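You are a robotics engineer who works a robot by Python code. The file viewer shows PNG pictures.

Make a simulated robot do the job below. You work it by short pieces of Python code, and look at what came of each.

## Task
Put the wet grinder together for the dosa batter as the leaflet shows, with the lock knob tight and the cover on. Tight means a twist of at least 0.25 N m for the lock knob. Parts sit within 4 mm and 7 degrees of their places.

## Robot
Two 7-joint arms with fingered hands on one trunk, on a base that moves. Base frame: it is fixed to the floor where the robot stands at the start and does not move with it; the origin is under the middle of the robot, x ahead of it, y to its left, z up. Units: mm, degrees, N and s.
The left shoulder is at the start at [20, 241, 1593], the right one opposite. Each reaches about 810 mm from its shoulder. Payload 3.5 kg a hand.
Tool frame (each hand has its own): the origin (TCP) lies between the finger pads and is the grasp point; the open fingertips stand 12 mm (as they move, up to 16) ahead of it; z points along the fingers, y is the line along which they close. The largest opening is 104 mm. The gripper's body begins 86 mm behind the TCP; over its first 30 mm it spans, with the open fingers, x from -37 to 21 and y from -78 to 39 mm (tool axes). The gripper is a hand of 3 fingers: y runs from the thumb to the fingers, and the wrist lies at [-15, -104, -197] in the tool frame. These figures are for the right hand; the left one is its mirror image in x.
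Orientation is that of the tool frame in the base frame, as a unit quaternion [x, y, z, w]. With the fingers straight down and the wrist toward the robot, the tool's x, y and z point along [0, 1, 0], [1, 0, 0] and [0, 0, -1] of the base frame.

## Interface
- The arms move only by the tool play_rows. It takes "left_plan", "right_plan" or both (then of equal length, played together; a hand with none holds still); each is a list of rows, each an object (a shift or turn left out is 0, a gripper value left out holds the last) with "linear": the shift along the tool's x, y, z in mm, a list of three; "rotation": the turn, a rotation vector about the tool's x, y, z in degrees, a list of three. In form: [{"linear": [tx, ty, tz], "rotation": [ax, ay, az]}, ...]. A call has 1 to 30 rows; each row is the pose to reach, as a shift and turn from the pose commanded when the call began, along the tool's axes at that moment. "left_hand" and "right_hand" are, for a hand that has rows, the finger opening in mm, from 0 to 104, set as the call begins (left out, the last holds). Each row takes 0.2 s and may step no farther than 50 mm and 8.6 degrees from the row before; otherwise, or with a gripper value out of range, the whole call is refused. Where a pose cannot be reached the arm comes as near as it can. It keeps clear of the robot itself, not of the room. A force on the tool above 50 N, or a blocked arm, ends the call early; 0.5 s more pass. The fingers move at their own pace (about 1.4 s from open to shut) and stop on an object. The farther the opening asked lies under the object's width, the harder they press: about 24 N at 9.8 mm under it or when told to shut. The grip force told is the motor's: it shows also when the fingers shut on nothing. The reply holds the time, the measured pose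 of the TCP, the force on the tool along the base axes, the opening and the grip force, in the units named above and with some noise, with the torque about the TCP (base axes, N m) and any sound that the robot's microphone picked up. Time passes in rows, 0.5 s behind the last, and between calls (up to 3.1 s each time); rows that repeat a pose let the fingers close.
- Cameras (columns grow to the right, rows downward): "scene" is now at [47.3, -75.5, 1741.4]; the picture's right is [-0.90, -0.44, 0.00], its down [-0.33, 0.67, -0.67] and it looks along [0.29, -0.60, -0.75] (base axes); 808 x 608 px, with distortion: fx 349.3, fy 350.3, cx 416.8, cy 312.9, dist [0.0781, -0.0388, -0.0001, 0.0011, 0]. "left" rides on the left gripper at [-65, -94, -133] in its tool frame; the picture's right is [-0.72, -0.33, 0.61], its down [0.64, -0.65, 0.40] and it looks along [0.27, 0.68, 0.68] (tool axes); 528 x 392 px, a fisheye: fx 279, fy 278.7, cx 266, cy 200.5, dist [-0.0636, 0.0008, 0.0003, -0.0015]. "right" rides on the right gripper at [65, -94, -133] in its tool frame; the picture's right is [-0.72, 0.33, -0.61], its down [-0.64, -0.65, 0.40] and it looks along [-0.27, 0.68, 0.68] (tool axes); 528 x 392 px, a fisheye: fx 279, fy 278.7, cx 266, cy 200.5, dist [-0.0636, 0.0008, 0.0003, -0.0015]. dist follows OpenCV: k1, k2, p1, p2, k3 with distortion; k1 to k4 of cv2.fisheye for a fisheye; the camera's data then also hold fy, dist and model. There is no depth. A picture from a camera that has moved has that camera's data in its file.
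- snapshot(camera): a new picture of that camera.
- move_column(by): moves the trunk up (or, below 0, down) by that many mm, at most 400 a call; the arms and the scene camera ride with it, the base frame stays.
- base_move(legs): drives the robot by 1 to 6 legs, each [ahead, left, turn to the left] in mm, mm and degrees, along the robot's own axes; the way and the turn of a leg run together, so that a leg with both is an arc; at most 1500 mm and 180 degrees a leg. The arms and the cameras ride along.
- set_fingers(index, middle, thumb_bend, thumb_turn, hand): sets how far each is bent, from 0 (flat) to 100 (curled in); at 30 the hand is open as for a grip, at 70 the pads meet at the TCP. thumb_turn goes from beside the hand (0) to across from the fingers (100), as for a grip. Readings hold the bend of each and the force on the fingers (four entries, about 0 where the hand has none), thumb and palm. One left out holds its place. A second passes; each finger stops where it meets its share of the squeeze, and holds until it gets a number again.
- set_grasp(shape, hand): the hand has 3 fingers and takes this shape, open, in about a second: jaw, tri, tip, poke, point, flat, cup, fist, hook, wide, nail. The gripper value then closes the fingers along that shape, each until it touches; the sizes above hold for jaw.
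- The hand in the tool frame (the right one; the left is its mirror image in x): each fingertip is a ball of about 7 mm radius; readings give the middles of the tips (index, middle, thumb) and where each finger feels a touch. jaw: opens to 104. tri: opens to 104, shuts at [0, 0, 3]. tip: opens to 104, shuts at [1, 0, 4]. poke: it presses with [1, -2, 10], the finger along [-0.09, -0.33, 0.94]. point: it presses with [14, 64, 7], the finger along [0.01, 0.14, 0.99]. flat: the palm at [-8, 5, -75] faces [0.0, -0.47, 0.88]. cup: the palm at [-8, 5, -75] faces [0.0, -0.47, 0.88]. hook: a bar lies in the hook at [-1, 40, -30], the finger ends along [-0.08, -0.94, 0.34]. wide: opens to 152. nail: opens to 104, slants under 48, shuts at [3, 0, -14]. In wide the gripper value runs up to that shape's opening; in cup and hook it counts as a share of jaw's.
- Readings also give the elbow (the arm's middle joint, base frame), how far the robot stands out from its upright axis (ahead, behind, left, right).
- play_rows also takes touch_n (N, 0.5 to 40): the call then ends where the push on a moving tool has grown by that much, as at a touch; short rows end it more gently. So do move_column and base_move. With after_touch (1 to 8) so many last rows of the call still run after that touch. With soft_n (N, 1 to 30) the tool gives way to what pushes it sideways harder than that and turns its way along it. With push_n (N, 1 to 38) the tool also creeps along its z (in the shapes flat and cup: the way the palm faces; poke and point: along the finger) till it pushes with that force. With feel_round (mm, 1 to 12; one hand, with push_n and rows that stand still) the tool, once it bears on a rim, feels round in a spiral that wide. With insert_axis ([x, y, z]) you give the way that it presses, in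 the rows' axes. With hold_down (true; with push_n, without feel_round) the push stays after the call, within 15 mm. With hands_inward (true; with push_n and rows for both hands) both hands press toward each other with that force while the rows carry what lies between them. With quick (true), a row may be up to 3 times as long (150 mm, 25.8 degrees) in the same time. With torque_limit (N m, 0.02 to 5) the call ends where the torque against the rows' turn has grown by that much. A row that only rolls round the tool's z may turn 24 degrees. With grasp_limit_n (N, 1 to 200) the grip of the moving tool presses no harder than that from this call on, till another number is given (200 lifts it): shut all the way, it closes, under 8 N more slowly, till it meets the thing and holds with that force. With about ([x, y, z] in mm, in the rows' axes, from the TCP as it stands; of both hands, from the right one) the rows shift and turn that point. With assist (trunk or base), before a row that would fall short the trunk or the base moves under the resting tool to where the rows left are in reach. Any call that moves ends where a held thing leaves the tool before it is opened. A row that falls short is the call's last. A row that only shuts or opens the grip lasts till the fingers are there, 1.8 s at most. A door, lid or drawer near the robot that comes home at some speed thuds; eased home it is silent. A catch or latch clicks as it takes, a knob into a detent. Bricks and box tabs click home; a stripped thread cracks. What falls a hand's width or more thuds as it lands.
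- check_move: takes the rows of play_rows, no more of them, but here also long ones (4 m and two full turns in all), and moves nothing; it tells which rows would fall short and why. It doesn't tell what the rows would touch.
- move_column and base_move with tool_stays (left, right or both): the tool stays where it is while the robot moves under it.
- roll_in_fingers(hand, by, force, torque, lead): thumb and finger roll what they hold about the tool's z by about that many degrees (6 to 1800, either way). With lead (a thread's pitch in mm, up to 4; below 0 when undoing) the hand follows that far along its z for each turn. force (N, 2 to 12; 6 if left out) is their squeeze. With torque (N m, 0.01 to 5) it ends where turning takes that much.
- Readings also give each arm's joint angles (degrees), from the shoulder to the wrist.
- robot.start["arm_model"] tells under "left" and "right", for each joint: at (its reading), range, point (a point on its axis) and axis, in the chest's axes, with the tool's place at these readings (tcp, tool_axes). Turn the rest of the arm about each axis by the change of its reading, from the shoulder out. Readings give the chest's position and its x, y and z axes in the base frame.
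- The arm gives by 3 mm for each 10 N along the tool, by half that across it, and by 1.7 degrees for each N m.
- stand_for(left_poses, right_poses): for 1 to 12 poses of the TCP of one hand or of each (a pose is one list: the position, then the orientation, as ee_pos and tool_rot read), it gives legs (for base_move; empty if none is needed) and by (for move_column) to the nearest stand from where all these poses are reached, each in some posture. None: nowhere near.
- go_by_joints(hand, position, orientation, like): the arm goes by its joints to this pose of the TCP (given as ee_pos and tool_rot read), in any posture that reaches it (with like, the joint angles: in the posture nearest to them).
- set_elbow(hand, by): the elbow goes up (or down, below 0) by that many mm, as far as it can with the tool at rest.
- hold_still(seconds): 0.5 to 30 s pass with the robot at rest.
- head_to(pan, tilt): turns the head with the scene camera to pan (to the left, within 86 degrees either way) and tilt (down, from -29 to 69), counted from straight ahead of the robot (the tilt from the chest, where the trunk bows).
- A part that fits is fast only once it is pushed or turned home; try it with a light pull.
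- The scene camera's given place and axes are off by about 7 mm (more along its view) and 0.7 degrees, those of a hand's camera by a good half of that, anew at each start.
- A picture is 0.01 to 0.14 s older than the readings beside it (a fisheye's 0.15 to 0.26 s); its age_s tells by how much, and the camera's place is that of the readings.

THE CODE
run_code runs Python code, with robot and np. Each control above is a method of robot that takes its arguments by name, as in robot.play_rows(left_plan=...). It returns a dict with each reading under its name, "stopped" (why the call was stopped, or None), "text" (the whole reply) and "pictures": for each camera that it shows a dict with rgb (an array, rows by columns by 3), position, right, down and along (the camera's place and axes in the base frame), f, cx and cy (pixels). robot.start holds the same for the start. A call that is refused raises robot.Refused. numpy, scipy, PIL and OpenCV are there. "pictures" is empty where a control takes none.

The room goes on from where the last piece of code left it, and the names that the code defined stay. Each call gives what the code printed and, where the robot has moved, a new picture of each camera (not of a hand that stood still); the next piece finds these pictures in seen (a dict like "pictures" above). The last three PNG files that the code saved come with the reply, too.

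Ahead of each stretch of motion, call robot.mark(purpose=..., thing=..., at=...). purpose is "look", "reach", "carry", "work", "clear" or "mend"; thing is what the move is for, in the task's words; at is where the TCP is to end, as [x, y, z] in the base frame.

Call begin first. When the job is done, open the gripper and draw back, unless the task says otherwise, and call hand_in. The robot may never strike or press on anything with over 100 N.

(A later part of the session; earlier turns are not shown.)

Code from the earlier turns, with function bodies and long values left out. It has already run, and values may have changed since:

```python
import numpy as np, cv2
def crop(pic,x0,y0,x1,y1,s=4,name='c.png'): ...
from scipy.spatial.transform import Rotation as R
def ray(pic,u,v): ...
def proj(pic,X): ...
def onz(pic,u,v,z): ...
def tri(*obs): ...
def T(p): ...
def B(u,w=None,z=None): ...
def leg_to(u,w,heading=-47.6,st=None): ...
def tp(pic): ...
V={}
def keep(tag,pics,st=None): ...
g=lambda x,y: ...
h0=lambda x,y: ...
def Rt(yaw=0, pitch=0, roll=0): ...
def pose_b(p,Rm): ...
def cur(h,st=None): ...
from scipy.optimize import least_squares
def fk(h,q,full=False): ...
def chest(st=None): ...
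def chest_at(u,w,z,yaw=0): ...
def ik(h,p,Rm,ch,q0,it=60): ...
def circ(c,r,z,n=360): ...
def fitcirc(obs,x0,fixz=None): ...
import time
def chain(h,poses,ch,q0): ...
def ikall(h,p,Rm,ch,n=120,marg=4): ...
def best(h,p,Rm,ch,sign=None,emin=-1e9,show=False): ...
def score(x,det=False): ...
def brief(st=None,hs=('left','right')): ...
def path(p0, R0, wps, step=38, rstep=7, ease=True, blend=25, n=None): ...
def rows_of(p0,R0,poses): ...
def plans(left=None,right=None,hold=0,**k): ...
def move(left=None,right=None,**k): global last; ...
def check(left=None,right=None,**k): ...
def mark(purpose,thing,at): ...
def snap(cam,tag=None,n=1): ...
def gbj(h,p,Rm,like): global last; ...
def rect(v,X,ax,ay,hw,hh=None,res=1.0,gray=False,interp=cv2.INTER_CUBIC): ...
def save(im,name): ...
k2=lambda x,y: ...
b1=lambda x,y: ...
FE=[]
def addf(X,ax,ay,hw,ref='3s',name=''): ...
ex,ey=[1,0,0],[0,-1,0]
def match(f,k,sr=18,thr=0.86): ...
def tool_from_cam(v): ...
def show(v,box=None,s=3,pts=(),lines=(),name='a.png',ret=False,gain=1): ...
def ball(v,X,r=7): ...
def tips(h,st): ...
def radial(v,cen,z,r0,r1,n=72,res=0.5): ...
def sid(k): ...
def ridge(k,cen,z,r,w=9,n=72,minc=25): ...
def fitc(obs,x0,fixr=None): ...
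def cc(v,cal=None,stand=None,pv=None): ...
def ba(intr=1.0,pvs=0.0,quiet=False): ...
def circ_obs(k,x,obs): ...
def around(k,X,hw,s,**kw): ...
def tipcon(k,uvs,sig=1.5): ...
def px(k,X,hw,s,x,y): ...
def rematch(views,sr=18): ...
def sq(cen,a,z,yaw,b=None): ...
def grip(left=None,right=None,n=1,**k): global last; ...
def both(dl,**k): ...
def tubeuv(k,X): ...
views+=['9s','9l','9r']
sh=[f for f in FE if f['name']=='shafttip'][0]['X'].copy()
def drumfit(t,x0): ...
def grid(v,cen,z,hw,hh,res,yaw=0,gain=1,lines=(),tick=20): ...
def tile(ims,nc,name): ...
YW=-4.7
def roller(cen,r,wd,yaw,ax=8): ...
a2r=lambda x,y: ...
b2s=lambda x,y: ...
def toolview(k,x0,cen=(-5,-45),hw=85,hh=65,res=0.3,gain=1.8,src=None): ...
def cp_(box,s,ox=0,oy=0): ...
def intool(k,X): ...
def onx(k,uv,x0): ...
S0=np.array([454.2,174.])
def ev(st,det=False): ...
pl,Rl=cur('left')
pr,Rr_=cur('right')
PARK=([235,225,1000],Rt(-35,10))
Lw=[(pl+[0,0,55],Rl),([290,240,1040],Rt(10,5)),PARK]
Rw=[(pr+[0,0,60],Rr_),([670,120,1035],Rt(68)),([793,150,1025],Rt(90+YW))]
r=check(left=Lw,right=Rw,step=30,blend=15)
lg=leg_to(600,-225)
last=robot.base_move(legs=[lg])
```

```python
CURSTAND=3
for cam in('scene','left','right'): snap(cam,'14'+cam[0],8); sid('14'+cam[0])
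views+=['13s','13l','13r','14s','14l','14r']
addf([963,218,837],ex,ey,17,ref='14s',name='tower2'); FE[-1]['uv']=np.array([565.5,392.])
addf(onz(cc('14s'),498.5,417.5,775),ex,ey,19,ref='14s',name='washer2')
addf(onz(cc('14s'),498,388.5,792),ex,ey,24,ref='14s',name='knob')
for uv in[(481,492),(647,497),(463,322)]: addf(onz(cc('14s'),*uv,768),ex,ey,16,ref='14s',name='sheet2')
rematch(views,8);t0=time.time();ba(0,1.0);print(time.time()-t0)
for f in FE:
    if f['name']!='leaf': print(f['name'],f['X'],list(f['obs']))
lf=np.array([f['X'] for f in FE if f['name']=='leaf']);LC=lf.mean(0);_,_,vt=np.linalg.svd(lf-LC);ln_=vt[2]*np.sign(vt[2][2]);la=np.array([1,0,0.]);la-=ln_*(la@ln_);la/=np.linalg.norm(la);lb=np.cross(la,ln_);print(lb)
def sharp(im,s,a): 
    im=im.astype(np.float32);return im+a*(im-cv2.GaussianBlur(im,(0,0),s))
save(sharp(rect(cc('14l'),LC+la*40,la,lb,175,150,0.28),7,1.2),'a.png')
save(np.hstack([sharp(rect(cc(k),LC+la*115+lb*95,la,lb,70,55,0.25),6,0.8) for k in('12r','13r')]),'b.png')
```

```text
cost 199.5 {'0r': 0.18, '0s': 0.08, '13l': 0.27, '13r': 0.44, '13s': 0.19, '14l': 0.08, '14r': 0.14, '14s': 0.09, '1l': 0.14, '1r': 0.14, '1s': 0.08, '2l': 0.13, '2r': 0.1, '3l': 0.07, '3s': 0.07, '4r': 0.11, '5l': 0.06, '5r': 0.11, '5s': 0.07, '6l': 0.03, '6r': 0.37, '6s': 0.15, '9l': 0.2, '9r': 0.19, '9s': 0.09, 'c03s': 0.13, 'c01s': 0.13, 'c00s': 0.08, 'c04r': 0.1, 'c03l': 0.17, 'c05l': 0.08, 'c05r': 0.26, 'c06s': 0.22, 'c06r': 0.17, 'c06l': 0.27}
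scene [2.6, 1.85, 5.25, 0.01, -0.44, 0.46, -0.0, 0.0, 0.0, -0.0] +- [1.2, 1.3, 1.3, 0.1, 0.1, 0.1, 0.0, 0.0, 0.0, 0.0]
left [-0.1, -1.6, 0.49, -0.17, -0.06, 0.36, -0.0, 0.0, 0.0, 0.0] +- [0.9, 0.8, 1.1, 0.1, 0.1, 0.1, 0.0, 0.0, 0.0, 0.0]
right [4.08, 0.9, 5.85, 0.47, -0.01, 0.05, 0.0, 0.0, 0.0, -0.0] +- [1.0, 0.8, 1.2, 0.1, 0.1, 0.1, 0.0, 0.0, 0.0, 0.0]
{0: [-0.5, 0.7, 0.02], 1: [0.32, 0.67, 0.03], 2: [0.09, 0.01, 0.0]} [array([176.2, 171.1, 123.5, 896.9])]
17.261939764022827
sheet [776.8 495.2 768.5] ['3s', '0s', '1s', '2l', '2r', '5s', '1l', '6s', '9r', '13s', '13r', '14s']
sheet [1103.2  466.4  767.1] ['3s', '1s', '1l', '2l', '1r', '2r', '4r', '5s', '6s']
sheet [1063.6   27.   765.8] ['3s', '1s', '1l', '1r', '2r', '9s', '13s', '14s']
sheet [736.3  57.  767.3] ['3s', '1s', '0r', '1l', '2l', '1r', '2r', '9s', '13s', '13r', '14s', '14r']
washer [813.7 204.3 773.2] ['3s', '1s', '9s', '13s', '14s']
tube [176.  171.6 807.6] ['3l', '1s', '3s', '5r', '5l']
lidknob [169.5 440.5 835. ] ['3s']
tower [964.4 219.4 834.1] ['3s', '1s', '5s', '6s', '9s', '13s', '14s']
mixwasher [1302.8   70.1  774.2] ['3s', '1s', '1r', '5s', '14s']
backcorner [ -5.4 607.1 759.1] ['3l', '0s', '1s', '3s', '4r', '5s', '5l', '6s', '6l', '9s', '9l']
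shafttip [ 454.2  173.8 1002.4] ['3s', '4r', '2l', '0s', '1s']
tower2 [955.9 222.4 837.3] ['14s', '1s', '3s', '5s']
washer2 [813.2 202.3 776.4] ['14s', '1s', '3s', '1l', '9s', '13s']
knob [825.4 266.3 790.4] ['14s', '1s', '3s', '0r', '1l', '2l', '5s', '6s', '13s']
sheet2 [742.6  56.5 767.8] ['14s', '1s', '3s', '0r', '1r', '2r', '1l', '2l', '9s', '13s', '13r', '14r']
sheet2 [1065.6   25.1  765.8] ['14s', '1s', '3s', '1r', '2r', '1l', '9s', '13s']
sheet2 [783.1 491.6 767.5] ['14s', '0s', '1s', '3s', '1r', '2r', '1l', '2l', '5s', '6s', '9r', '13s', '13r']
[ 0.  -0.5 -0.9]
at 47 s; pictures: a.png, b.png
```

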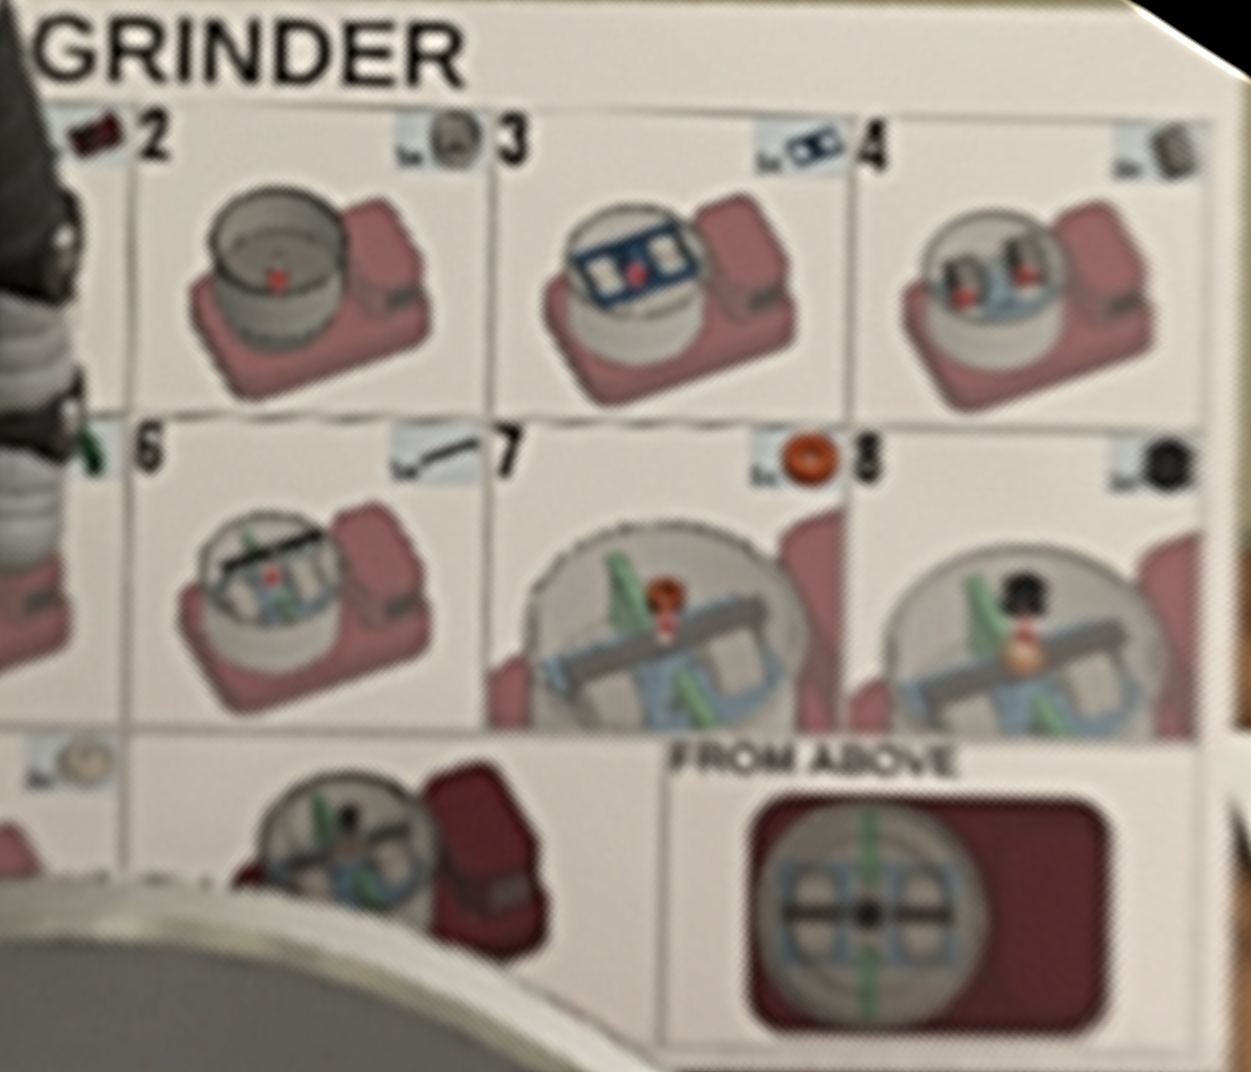

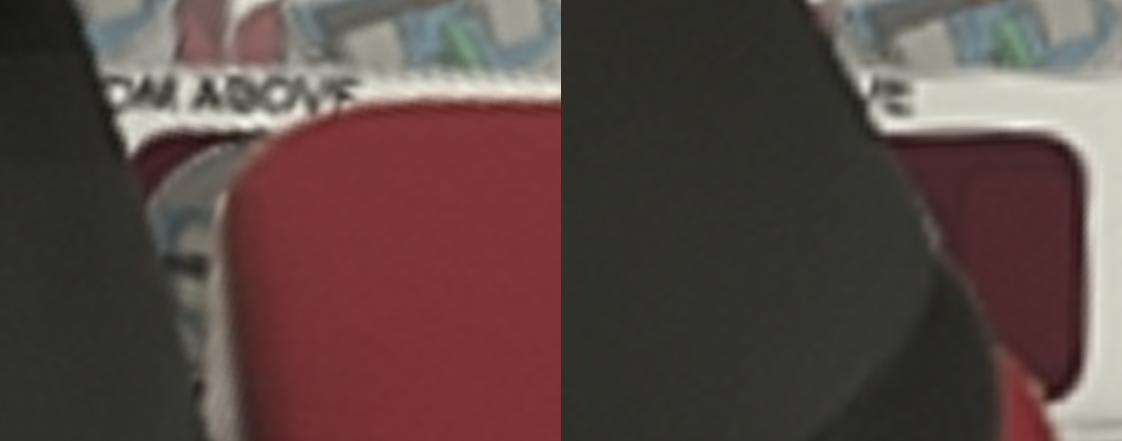

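```python
def elbmin(h,wps,ch=None,**k):
    ch=ch or chest(); out=[]
    for p,Rm in path(*cur(h),wps,**k):
        Q,E,mg=ikall(h,p,Rm,ch,marg=-360); out.append(int(E[:,0].min()) if len(E) else None)
    return out
for pk in[([255,235,1130],Rt(-30,10)),([265,260,1130],Rt(-25,10))]:
    print(elbmin('left',[pk]),best('left',*pk,chest(),-1))
PARK=([265,260,1130],Rt(-25,10))
FC=np.array([963.6,218.4]);
gp=np.r_[FC,0]+2.5*Rt(90+YW)[:,0]
Lw=[PARK];Rw=[([gp[0],gp[1],1015],Rt(90+YW))]
r=check(left=Lw,right=Rw)
print(best('right',[gp[0],gp[1],822],Rt(90+YW),chest_at(598,-214,1278),-1))
```

```text
[178, 148, 122, 100, 84, 72, 66, 64] (array([ 12.,  35.,  11., 109.,  58., -80., -23.]), array([ 180., -123., 1174.]), 35)
[180, 153, 129, 109, 93, 80, 74, 72] (array([ 16.,  33.,   7., 108.,  51., -79., -17.]), array([ 191., -104., 1172.]), 36)
8 rows: every row is in reach
left fingertips at the last pose, as now bent (base frame): [[659.0, -731.0, 1131.0], [676.0, -726.0, 1131.0], [649.0, -678.0, 1122.0]]
right fingertips at the last pose, as now bent (base frame): [[130.0, -1120.0, 1013.0], [140.0, -1134.0, 1013.0], [90.0, -1159.0, 1014.0]]
(array([  47.,   50.,  -66.,   55.,  114.,  -67., -100.]), array([1052.,  -30., 1140.]), 48)
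at 47 s; pictures: scene
```

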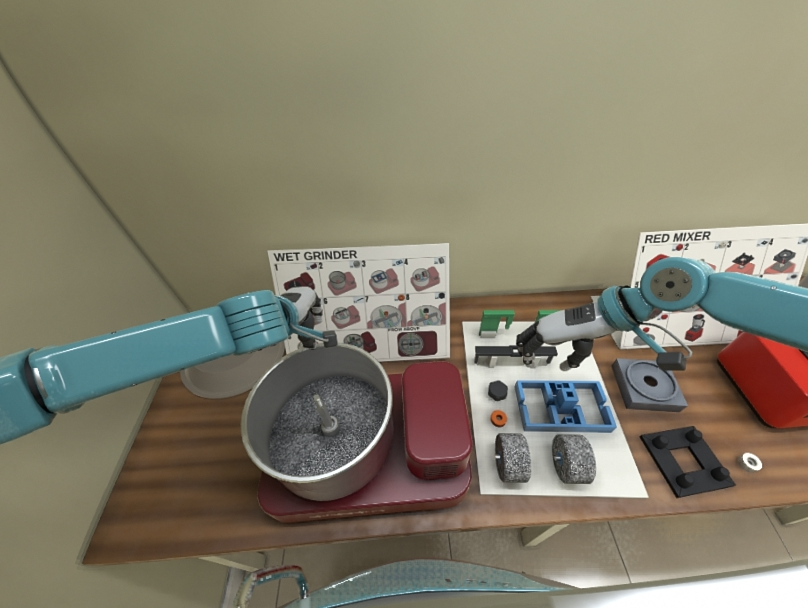

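```python
mark('reach','blue roller holder',[gp[0],gp[1],885])
move(left=Lw,right=Rw,right_hand=52); print(last['stands out'])
if not last['stopped']:
    last=robot.move_column(by=-130); brief(); print(chest(),last['stands out'])
    for cam in('scene','left','right'): snap(cam,'15'+cam[0],6); sid('15'+cam[0])
```

```text
left p [ 266.   259.8 1130.9] ypr [-25.3  10.3  -0. ] F [-0.1 -0.   0.2] Tq [-0.03, 0.01, 0.0] w 39.1 g 0.0 ff [0.0, 0.1, 0.0, 0.0, 0.0, 0.1] elb [  72.  -98. 1380.] q [74.0, 76.0, -90.0, 108.0, 69.0, -29.0, 15.0]
right p [ 963.2  214.8 1016.9] ypr [85.4 -0.2  0.2] F [-0.3 -0.6  0.1] Tq [0.03, -0.01, 0.03] w 50.7 g 0.1 ff [0.0, 0.1, 0.1, 0.0, 0.0, 0.0] elb [1084.  -45. 1307.] q [53.0, 58.0, -68.0, 68.0, 115.0, -68.0, -90.0]
  | left joints allow a turn about the tool's z of: [0.0, 0.0]
  | right joints allow a turn about the tool's z of: [50.0, -100.0]
  | stops so far: 2
[542.0, 240.0, 590.0, 550.0]
left p [ 265.8  258.9 1001.9] ypr [-25.3  10.3   0.1] F [ 0.5 -0.8  0.1] Tq [-0.01, 0.01, 0.01] w 39.1 g 0.0 ff [0.1, 0.0, 0.0, 0.0, 0.1, 0.1] elb [  69. -104. 1224.] q [47.0, 78.0, -57.0, 112.0, 67.0, -35.0, 13.0]
right p [963.5 214.  888.1] ypr [85.4 -0.2  0.1] F [-0.  -0.6 -0.6] Tq [-0.06, 0.0, 0.0] w 50.7 g 0.1 ff [0.0, 0.1, 0.0, 0.0, 0.0, 0.0] elb [1071.  -56. 1124.] q [35.0, 54.0, -33.0, 74.0, 96.0, -80.0, -85.0]
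  | stops so far: 2
(array([ 598.1, -195.5, 1279.3]), array([[-0. , -1. , -0. ],
       [ 1. , -0. ,  0.1],
       [-0.1,  0. ,  1. ]])) [542.0, 240.0, 598.0, 548.0]
at 51 s; pictures: scene, right, left
```

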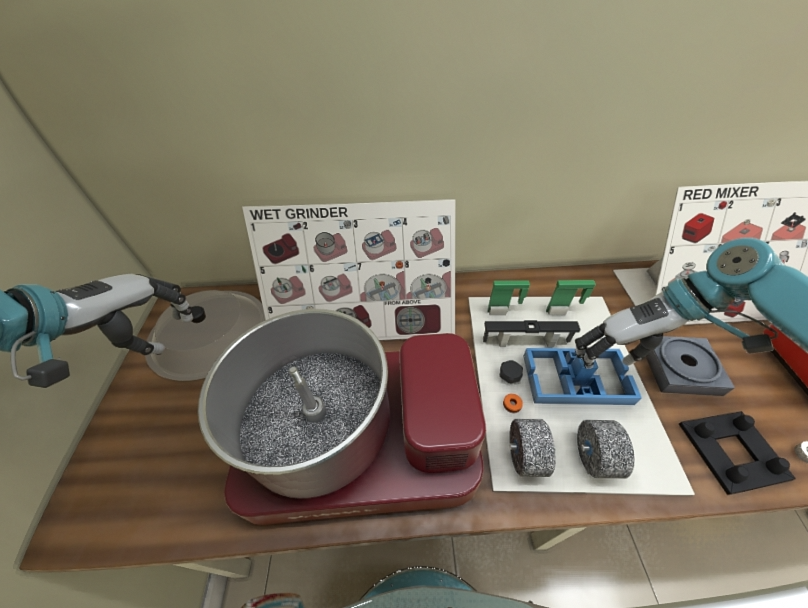

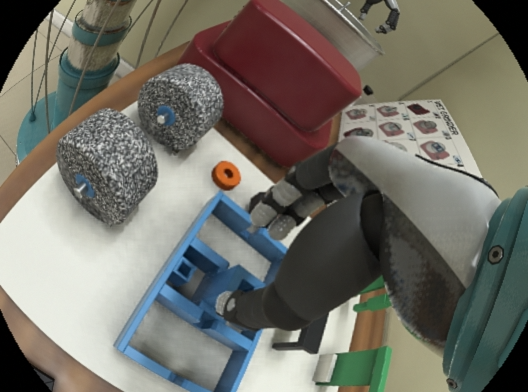

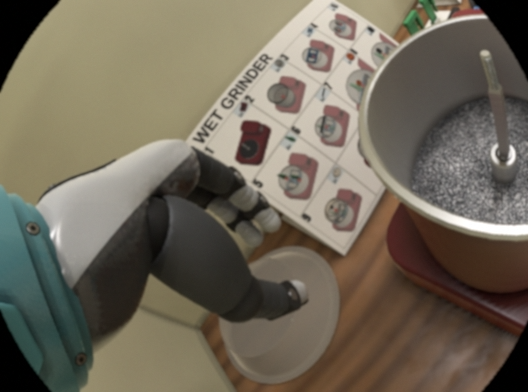

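```python
from scipy.ndimage import map_coordinates
def poseR(p): return R.from_euler('ZYX',[p[5],p[4],p[3]],degrees=True).as_matrix()   # p: x,y,z,rx,ry,yaw
def rectseg(x0,x1,y0,y1,z): return [((x0,y0,z),(x1,y0,z)),((x1,y0,z),(x1,y1,z)),((x1,y1,z),(x0,y1,z)),((x0,y1,z),(x0,y0,z))]
def boxseg(b):
    (x0,y0,z0),(x1,y1,z1)=b
    return rectseg(x0,x1,y0,y1,z0)+rectseg(x0,x1,y0,y1,z1)+[((x,y,z0),(x,y,z1)) for x in(x0,x1) for y in(y0,y1)]
FD=dict(L=95,W=54,H=28,xo=85,xi=33,xj=23,yi=48,t=15,th=41,h=6.5,n=5,sy=42,so=9,si=5)
def frame_model(d):
    globals_=d; L,W,H,xo,xi,xj,yi,t,th,h,n,sy,so,si=[d[k] for k in FD]
    bx=[((-L,yi,-H),(L,W,0)),((-L,-W,-H),(L,-yi,0)),((-t,-t,-H),(t,t,th))]
    sg=[((-L,s*W,0),(L,s*W,0)) for s in(-1,1)]+rectseg(-L,L,-W,W,-H)+[((a*L,b*W,0),(a*L,b*W,-H)) for a in(-1,1) for b in(-1,1)]
    for s in(-1,1):
        for a,b in((xo,L),(xj,xi)):
            lo,hi=sorted((s*a,s*b)); bx+=[((lo,n,-H),(hi,W,0)),((lo,-W,-H),(hi,-n,0)),((lo,-W,-H),(hi,W,-17))]
            for q in(-1,1): sg+=[((s*a,q*(n+3),0),(s*a,q*yi,0)),((s*b,q*(n+3),0),(s*b,q*yi,0))]
        for q in(-1,1): sg+=[((s*xi,q*yi,0),(s*xo,q*yi,0)),((s*xi,q*yi,-H),(s*xo,q*yi,-H))]
        sg+=[((s*xi,-yi,-H),(s*xi,yi,-H)),((s*xo,-yi,-H),(s*xo,yi,-H))]
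        sg+=rectseg(-si,si,s*sy-si,s*sy+si,0); bx+=[((-so,s*sy-so,-H),(so,s*sy+so,0))]
    sg+=rectseg(-t,t,-t,t,th)+rectseg(-h,h,-h,h,th)+[((a*t,b*t,2),(a*t,b*t,th)) for a in(-1,1) for b in(-1,1)]
    return np.array(sg,float),np.array(bx,float)
def visible(o,X,bx):
    d=o-X; ok=np.ones(len(X),bool)
    for lo,hi in bx:
        with np.errstate(divide='ignore',invalid='ignore'):
            t1=(lo+.15-X)/d;t2=(hi-.15-X)/d
        tn=np.minimum(t1,t2).max(1);tf=np.maximum(t1,t2).min(1); ok&=~((tf>np.maximum(tn,0))&(tn<1))
    return ok
def drum_ok(o,X,zr=984,r=119):
    # seen over the rim, for points inside the drum
    d=o-X; t=(zr-X[:,2])/d[:,2]; P_=X+d*t[:,None]; ins=(np.linalg.norm(X[:,:2]-S0,axis=1)<r+3)&(X[:,2]<zr)
    return ~ins|(np.linalg.norm(P_[:,:2]-S0,axis=1)<r)
def colmask(kind):
    def f(c):
        r_,g_,b_=c[...,0],c[...,1],c[...,2]
        return {'blue':(b_>r_*1.35+6),'green':(g_>r_*1.3+4)&(g_>b_*1.1),'any':r_>-1,'orange':(r_>g_*1.4)&(g_>b_*1.3),'dark':(c.max(-1)<85)&(np.ptp(c,axis=-1)<16)}[kind]
    return f
def efit(model,dims,pose,ks,free=(0,1,2,5),fdims=(),col='blue',srs=(6,4,2.5,2),ds=3.,excl=None,ming=4,prior=None,verbose=True):
    pose=np.array(pose,float);dims=dict(dims);cm=colmask(col);vs={k:(cc(k) if isinstance(k,str) else k) for k in ks};free=list(free)
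    for sr in srs:
        sg,bx=model(dims); si=[];ti=[]
        for i,(a,b) in enumerate(sg):
            n=max(1,int(np.linalg.norm(b-a)/ds)); si+=[i]*n; ti+=list((np.arange(n)+.5)/n)
        si=np.array(si);ti=np.array(ti)[:,None];Xl=sg[si,0]*(1-ti)+sg[si,1]*ti;Tl=sg[si,1]-sg[si,0];Tl/=np.linalg.norm(Tl,axis=1)[:,None]
        Rm=poseR(pose);X=Xl@Rm.T+pose[:3];obs={}
        for k,v in vs.items():
            ok=visible(Rm.T@(v['position']-pose[:3]),Xl,bx)&drum_ok(v['position'],X)
            uv=proj(v,X);t=proj(v,X+Tl@Rm.T*.5)-uv;t/=np.linalg.norm(t,axis=1)[:,None]+1e-9;nn=np.stack([t[:,1],-t[:,0]],1)
            H,W=v['rgb'].shape[:2];ok&=(uv[:,0]>4)&(uv[:,0]<W-5)&(uv[:,1]>4)&(uv[:,1]<H-5)
            if excl: ok&=~excl(k,uv,X)
            ss=np.arange(-sr-1.5,sr+1.51,.25);pr=0
            for o_ in(-.7,0,.7):
                pp=uv[:,None]+nn[:,None]*ss[None,:,None]+t[:,None]*o_
                pr=pr+cv2.remap(v['rgb'].astype(np.float32),pp[...,0].astype(np.float32),pp[...,1].astype(np.float32),cv2.INTER_CUBIC,borderMode=cv2.BORDER_REPLICATE)/3
            gr_=np.linalg.norm(pr[:,4:]-pr[:,:-4],axis=2)[:,4:-4];sc=ss[6:-6];m=cm(pr);good=m[:,:-12]|m[:,12:]
            loc=np.pad((gr_[:,1:-1]>=gr_[:,:-2])&(gr_[:,1:-1]>=gr_[:,2:]),((0,0),(1,1)))
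            w=np.minimum(gr_,40)*good*loc*np.exp(-.5*(sc/(sr*.6))**2);j=w.argmax(1);ii=np.arange(len(j));ok&=(w[ii,j]>0)&(gr_[ii,j]>ming)
            j=np.clip(j,1,len(sc)-2);g0,g1,g2=gr_[ii,j-1],gr_[ii,j],gr_[ii,j+1];off=sc[j]+.25*np.clip(.5*(g0-g2)/(g0-2*g1+g2-1e-9),-1,1)
            obs[k]=(ok,(uv+nn*off[:,None])[ok],nn[ok])
        def res(x,det=False):
            p=pose.copy();p[free]=x[:len(free)];d=dict(dims);d.update(zip(fdims,x[len(free):]))
            s_=model(d)[0] if fdims else sg;X=(s_[si,0]*(1-ti)+s_[si,1]*ti)@poseR(p).T+p[:3]
            r={k:((proj(vs[k],X[ok])-u_)*n_).sum(1) for k,(ok,u_,n_) in obs.items() if ok.any()}
            return r if det else np.concatenate(list(r.values())+[(x[len(free):]-np.array([dims[k] for k in fdims]))*.05]+([prior(p)] if prior else []))
        s=least_squares(res,np.r_[pose[free],[dims[k] for k in fdims]],loss='cauchy',f_scale=max(.4,sr/6))
        rr=res(s.x,True);pose[free]=s.x[:len(free)];dims.update(zip(fdims,s.x[len(free):]))
    if verbose: print('pose',pose.round(2).tolist(),{k:(len(r),round(float(np.median(abs(r))),2)) for k,r in rr.items()},{k:round(float(dims[k]),1) for k in fdims})
    return pose,dims
def wire(model,dims,pose,v=None):
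    sg,bx=model(dims);Rm=poseR(pose);out=[]
    for a,b in sg:
        Xl=np.linspace(a,b,12);X=Xl@Rm.T+np.array(pose[:3])
        ok=np.ones(12,bool) if v is None else visible(Rm.T@(v['position']-pose[:3]),Xl,bx)
        out+=[X[i:i+2] for i in range(11) if ok[i] and ok[i+1]]
    return out
def over(k,X,hw,size,items,gain=1.2):
    v=cc(k);uv=proj(v,X)[0];x0,y0=int(uv[0]-hw),int(uv[1]-hw);s=size/(2*hw)
    im=show(v,(x0,y0,x0+2*hw,y0+2*hw),s,ret=True,gain=gain).copy();cols=[(255,0,0),(255,255,0),(255,0,255),(0,255,0),(0,255,255)]
    for i,it in enumerate(items):
        for Ln in (wire(*it,v) if isinstance(it,tuple) else it):
            cv2.polylines(im,[np.round(((proj(v,Ln)-[x0,y0]+.5)*s-.5)*16).astype(np.int32)],False,cols[i%5],1,cv2.LINE_AA,4)
    return im
ks=['15r','14r','14s','15s','2r','9s']
fp,_=efit(frame_model,FD,[963.6,218.4,796,0,0,YW],ks,srs=(4,3))
fp,FD2=efit(frame_model,FD,fp,ks,fdims=[k for k in FD if k not in('n','so')],srs=(3,2,1.5,1.5))
for k in ks: efit(frame_model,FD2,fp,[k],free=(0,1,5),srs=(3,2,1.5))
tile([over(k,fp[:3],hw,620,[(frame_model,FD2,fp)]) for k,hw in(('15r',115),('15s',65),('14r',70),('14s',60))],2,'a.png')
```

```text
pose [963.59, 217.61, 797.17, 0.0, 0.0, -5.84] {'15r': (168, 0.91), '14r': (397, 0.62), '14s': (677, 0.49), '15s': (340, 1.28), '2r': (602, 0.46), '9s': (642, 0.58)} {}
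pose [963.51, 217.94, 796.67, 0.0, 0.0, -5.16] {'15r': (117, 0.65), '14r': (373, 0.36), '14s': (631, 0.16), '15s': (214, 0.61), '2r': (586, 0.3), '9s': (618, 0.23)} {'L': 95.4, 'W': 55.3, 'H': 29.1, 'xo': 86.5, 'xi': 32.9, 'xj': 22.1, 'yi': 50.1, 't': 14.8, 'th': 39.7, 'h': 6.1, 'sy': 41.7, 'si': 5.1}
pose [964.85, 217.22, 796.67, 0.0, 0.0, -4.5] {'15r': (146, 0.51)} {}
pose [964.25, 218.07, 796.67, 0.0, 0.0, -4.95] {'14r': (363, 0.26)} {}
pose [963.46, 217.64, 796.67, 0.0, 0.0, -5.16] {'14s': (632, 0.14)} {}
pose [966.11, 222.74, 796.67, 0.0, 0.0, -5.05] {'15s': (269, 0.43)} {}
pose [962.99, 218.53, 796.67, 0.0, 0.0, -5.12] {'2r': (583, 0.22)} {}
pose [963.31, 218.18, 796.67, 0.0, 0.0, -5.12] {'9s': (615, 0.19)} {}
at 51 s; pictures: a.png
```

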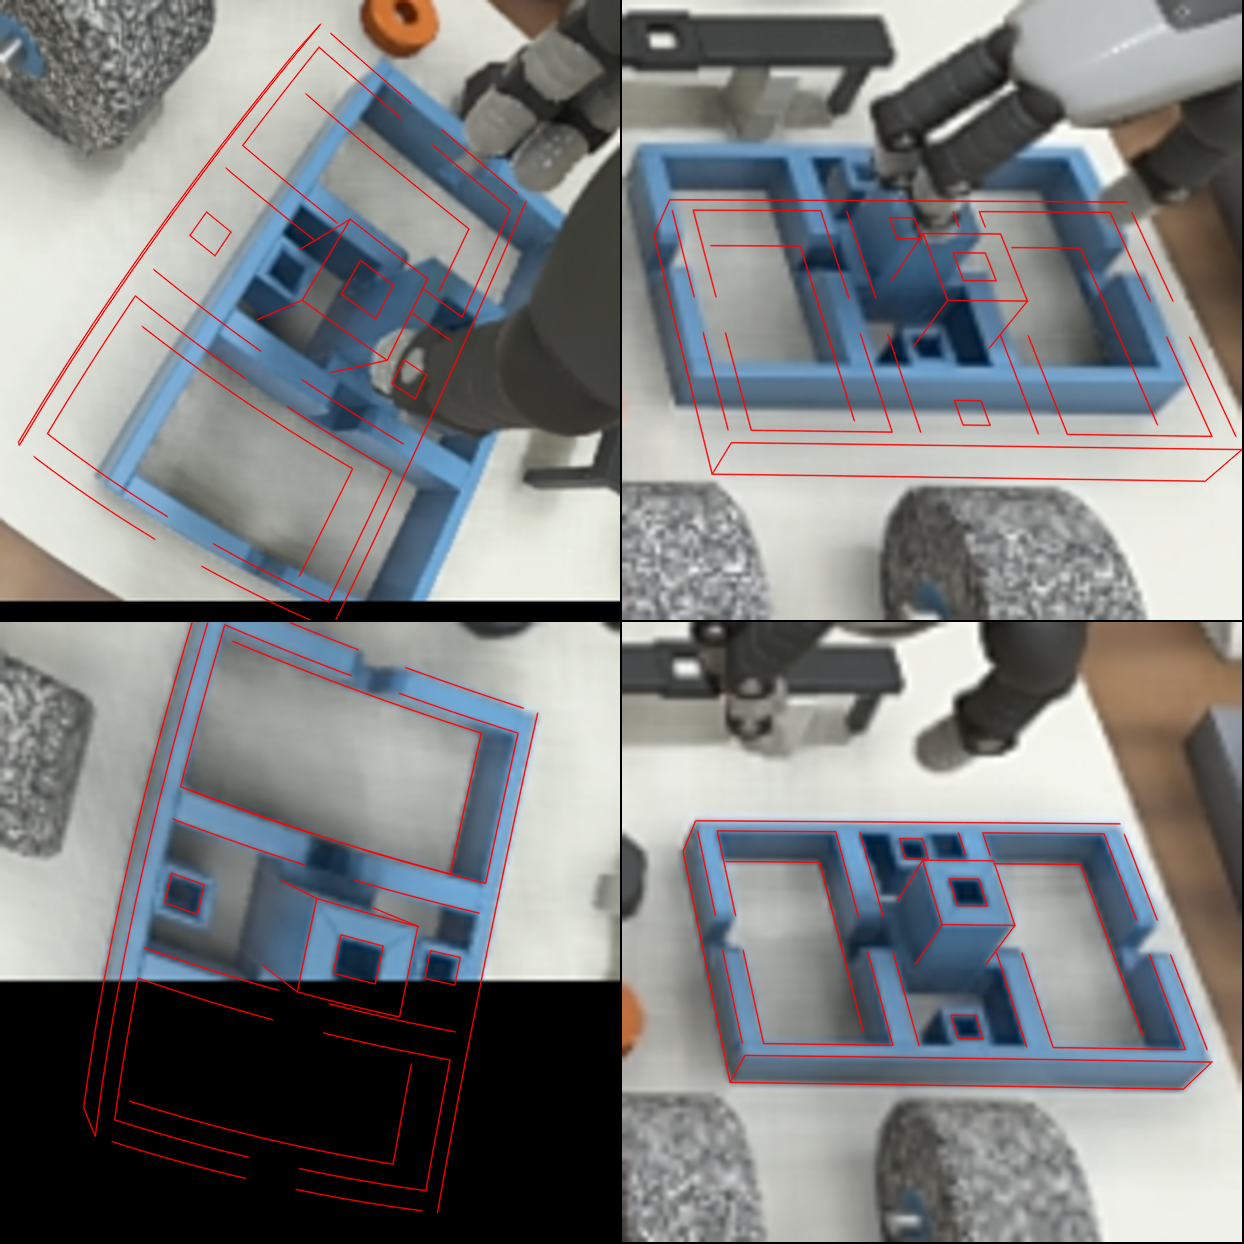

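```python
for cam in('scene','left','right'):
    o=V['15'+cam[0]]; q=snap(cam,'16'+cam[0],4); sid('16'+cam[0])
    print(cam,o['position'],q['position'],(o['along']-q['along']).round(4).tolist(),q['age_s'],np.abs(o['rgb'].astype(float)-q['rgb']).mean(),tp(seen[cam])['position'])
print(last['text'])
X=np.array([f['X'] for f in FE])
show('16s',(180,180,720,520),2.3,pts=[X],lines=[circ(S0,123.4,980)],name='a.png')
show('16l',None,2,pts=[X],lines=[circ(S0,123.4,980)],name='b.png')
```

```text
scene [ 605.1  -95.6 1425. ] [ 605.1  -95.6 1425. ] [0.0, 0.0, -0.0] 0.088 0.40188574778530484 [ 605.1  -95.6 1425. ]
left [ 273.9  126.3 1114.9] [ 273.9  126.3 1114.9] [0.0, 0.0, 0.0] 0.181 0.6470186559472274 [ 273.9  126.3 1114.9]
right [1051.4  143.6 1022.1] [1051.4  143.6 1022.1] [0.0, -0.0, 0.0] 0.235 0.40657693001443 [1051.4  143.6 1022.1]
clock: 51.5
left_ee_pos: [656.3, -703.9, 1001.9]
left_tool_rot: [0.985, 0.148, 0.014, 0.089]
left_wrist_force: [-0.9, 0.3, 0.1]
left_wrist_torque: [0.01, 0.0, 0.01]
left_gripper_width: 39.1
left_grasp_force: 0.0
left_shape: jaw
left_bend: [55.0, 55.0, 55.0, 100.0]
left_finger forces: [0.1, 0.0, 0.0, 0.0, 0.1, 0.1]
left_fingertips: [[-5.6, 26.7, 4.3], [11.0, 26.9, 3.2], [-0.1, -27.4, 3.3]]
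left_joint angles: [47.3, 77.5, -56.8, 112.2, 66.7, -34.8, 13.0]
left_elbow: [556.8, -303.1, 1224.3]
right_ee_pos: [110.8, -1141.2, 888.1]
right_tool_rot: [0.44, 0.898, -0.001, -0.001]
right_wrist_force: [-0.4, 0.5, -0.6]
right_wrist_torque: [0.05, 0.04, 0.0]
right_gripper_width: 50.7
right_grasp_force: 0.1
right_shape: jaw
right_bend: [50.0, 50.0, 52.0, 100.0]
right_finger forces: [0.0, 0.1, 0.0, 0.0, 0.0, 0.0]
right_fingertips: [[5.6, 33.2, 3.7], [-11.2, 32.7, 4.4], [-0.4, -34.4, 2.8]]
right_joint angles: [34.9, 53.6, -33.1, 74.5, 96.4, -79.5, -84.7]
right_elbow: [-150.8, -1013.8, 1124.5]
trunk travel left (down, up): [-373.0, 381.0]
robot x, y, heading: [87.8, -573.8, -47.4]
stands out: [542.0, 240.0, 598.0, 548.0]
chest position: [104.5, -592.5, 1279.3]
chest axes: [[0.6751, -0.7338, -0.0754], [0.7359, 0.6771, 0.0], [0.0511, -0.0555, 0.9972]]
head pan, tilt: [-5.0, 49.9]
stops so far: 2
at 51 s; pictures: a.png, b.png
```

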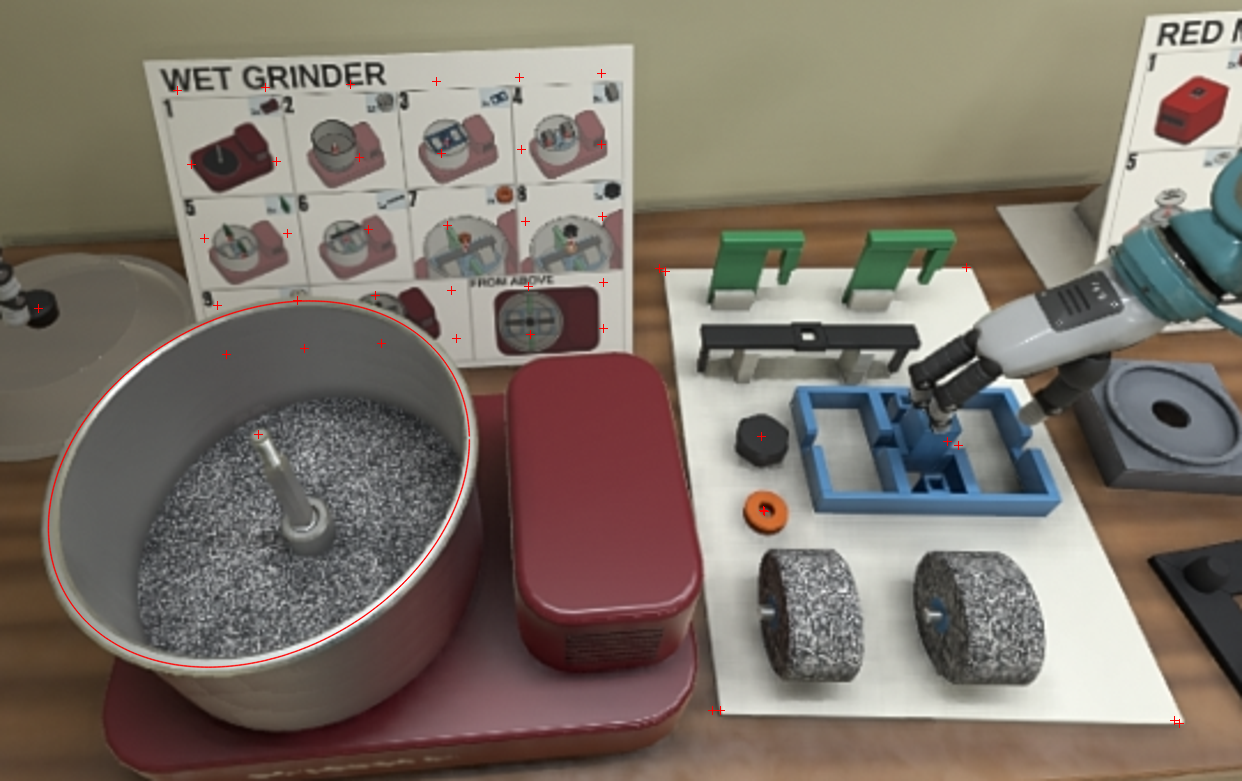

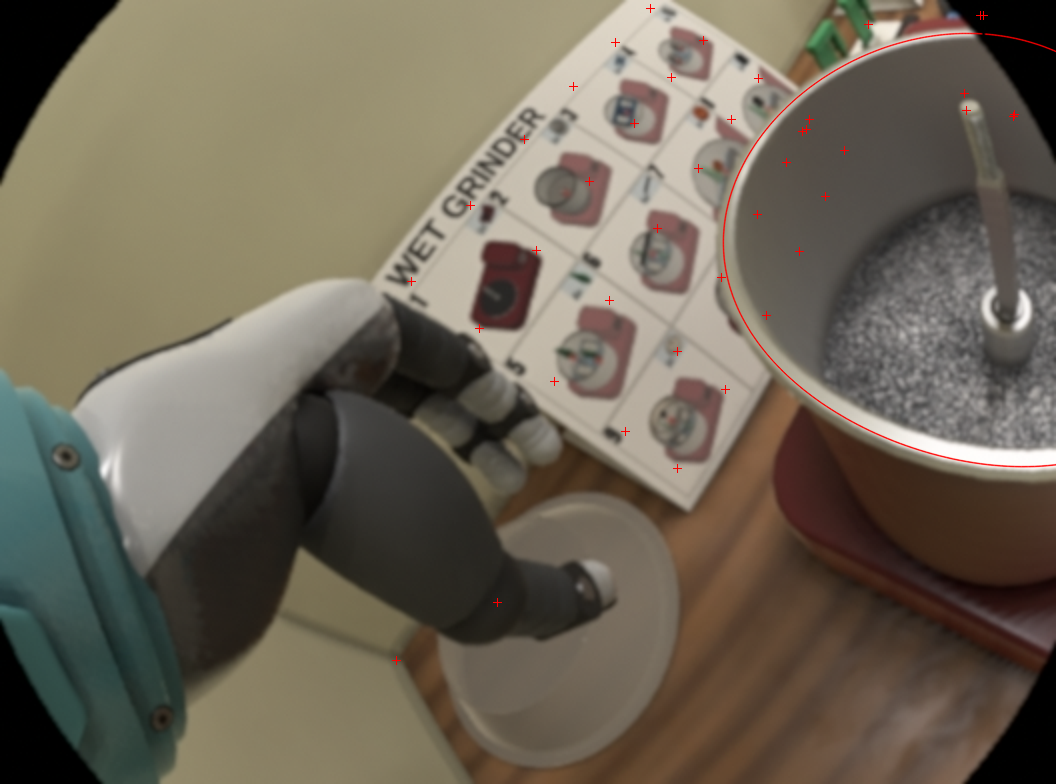

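```python
ks=['14r','14s','2r','9s','3s']
fp,FD2=efit(frame_model,FD2,fp,ks,fdims=[k for k in FD if k not in('n','so')],srs=(2,1.5,1.5))
fp0=fp.copy()
v=cc('16s'); cs=[onz(v,180+x/2.3,180+y/2.3,796.7) for x,y in[(798,386),(1008,388),(1060,502),(817,499)]];print(cs)
c_=np.mean(cs,0)
fp,_=efit(frame_model,FD2,[c_[0],c_[1],796.7,0,0,-5],['16s','16r'],free=(0,1,5),srs=(6,4,2,1.5))
for k in('16s','16r'): efit(frame_model,FD2,fp,[k],free=(0,1,5),srs=(3,2,1.5))
efit(frame_model,FD2,fp,['16s','16r'],free=(0,1,2,3,4,5),srs=(3,2,1.5))
tile([over(k,fp[:3],hw,620,[(frame_model,FD2,fp)]) for k,hw in(('16r',115),('16s',65))],2,'a.png')
tile([grid(k,[920,270],790,200,240,0.8,YW,tick=40) for k in('14s','16s')],2,'b.png')
```

```text
pose [963.29, 217.76, 797.11, 0.0, 0.0, -5.18] {'14r': (356, 0.4), '14s': (627, 0.15), '2r': (582, 0.28), '9s': (620, 0.22), '3s': (640, 0.14)} {'L': 95.5, 'W': 55.3, 'H': 29.4, 'xo': 86.5, 'xi': 32.8, 'xj': 22.1, 'yi': 50.1, 't': 14.8, 'th': 39.8, 'h': 6.3, 'sy': 41.7, 'si': 5.0}
[array([870.6, 310.6, 796.7]), array([1056. ,  292.4,  796.7]), array([1046.3,  181.4,  796.7]), array([853.2, 199.1, 796.7])]
pose [958.75, 246.34, 796.7, 0.0, 0.0, -5.31] {'16s': (583, 0.2), '16r': (463, 0.45)} {}
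pose [958.57, 246.51, 796.7, 0.0, 0.0, -5.3] {'16s': (580, 0.2)} {}
pose [959.16, 246.19, 796.7, 0.0, 0.0, -5.32] {'16r': (469, 0.43)} {}
pose [958.75, 246.25, 796.99, 0.3, 0.27, -5.27] {'16s': (581, 0.21), '16r': (483, 0.35)} {}
at 51 s; pictures: a.png, b.png
```

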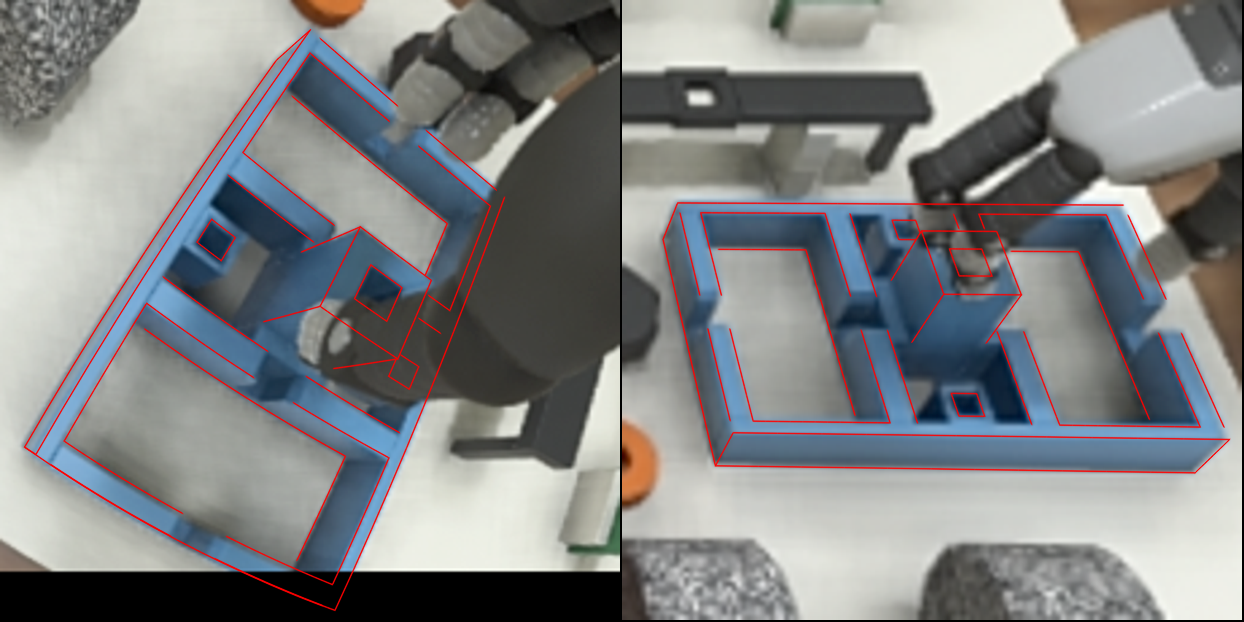

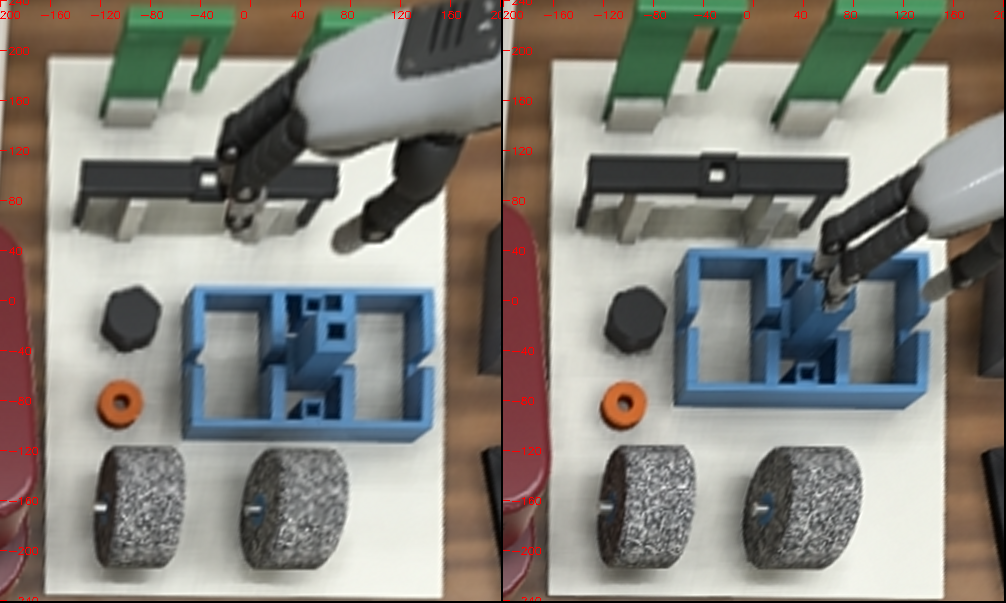

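```python
Rg=Rt(90+fp[5]); gp=np.array([fp[0],fp[1],823.])+2.5*Rg[:,0]
mark('reach','blue roller holder',gp)
move(right=[([gp[0],gp[1],868],Rg),(gp,Rg)],step=22,blend=10)
for cam in('scene','right'): snap(cam,'17'+cam[0],4); sid('17'+cam[0])
fp,_=efit(frame_model,FD2,fp,['17s','17r'],free=(0,1,5),srs=(4,2,1.5))
p,Rm=tool_from_cam(V['17r']);print(p,Rm.T@(fp[:3]+[0,0,40]-p))
```

```text
right p [956.6 244.9 824.1] ypr [84.8 -0.1  0.1] F [ 0.   0.  -0.1] Tq [-0.02, 0.01, 0.02] w 50.7 g 0.0 ff [0.0, 0.0, 0.1, 0.0, 0.0, 0.0] elb [1027.  -15. 1102.] q [41.0, 42.0, -36.0, 53.0, 92.0, -78.0, -96.0]
  | right joints allow a turn about the tool's z of: [250.0, -30.0]
  | stops so far: 2
pose [959.67, 246.69, 796.7, 0.0, 0.0, -5.29] {'17s': (546, 0.39), '17r': (401, 0.5)} {}
[957.1 245.5 823.1] [ -1.4  -2.4 -13.6]
at 53 s; pictures: scene, right
```

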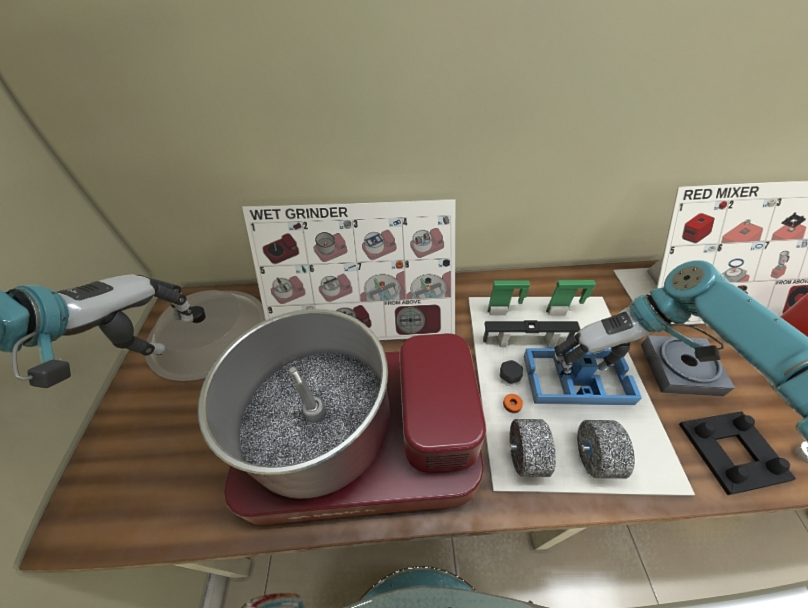

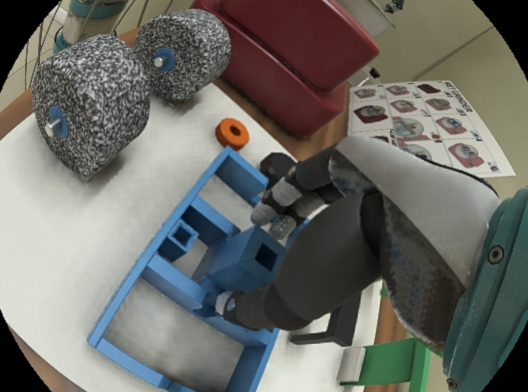

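```python
grip(right=0)
print(last['right_fingertips'])
for cam in('scene','right'): snap(cam,'18'+cam[0],4); sid('18'+cam[0])
efit(frame_model,FD2,fp,['18s','18r'],free=(0,1,2,3,4,5),srs=(4,2,1.5))
tile([grid(k,[520,174],835,230,150,0.75,0,tick=40) for k in('3s','16s','2l','4r')],2,'a.png')
def shaftlines(sh,yaw=0): return [circ(sh,5,1002.4),sq(sh,12,970,yaw),sq(sh,12,892,yaw),circ(sh,14.5,891)]
tile([over(k,[454,174,950],hw,400,[shaftlines(sh)],1.4) for k,hw in(('16s',35),('16l',70),('14s',30),('13r',45),('12r',60),('14r',30))],3,'b.png')
```

```text
right p [956.7 244.7 823.9] ypr [84.8 -0.1  0.1] F [-0.8 -0.2 -1. ] Tq [-0.03, 0.01, -0.01] w 22.9 g 24.2 ff [14.4, 7.7, 0.1, 0.0, 22.0, 0.1] elb [1027.  -15. 1102.] q [41.0, 42.0, -36.0, 53.0, 92.0, -78.0, -96.0]
  | left_mean force: [0.0, 0.05, 0.03]
  | right_mean force: [-0.3, -0.07, 0.02]
  | right_touch: [[5.1, 13.9, 4.2], [-10.7, 14.3, 3.9], [0.1, -16.4, 2.9]]
  | right joints allow a turn about the tool's z of: [250.0, -30.0]
  | stops so far: 2
[[4.7, 17.7, 3.5], [-10.8, 18.7, 4.1], [0.0, -20.6, 2.9]]
pose [957.9, 247.22, 796.8, 0.38, 0.03, -5.2] {'18s': (540, 0.23), '18r': (421, 0.42)} {}
at 55 s; pictures: scene, right, a.png, b.png
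```

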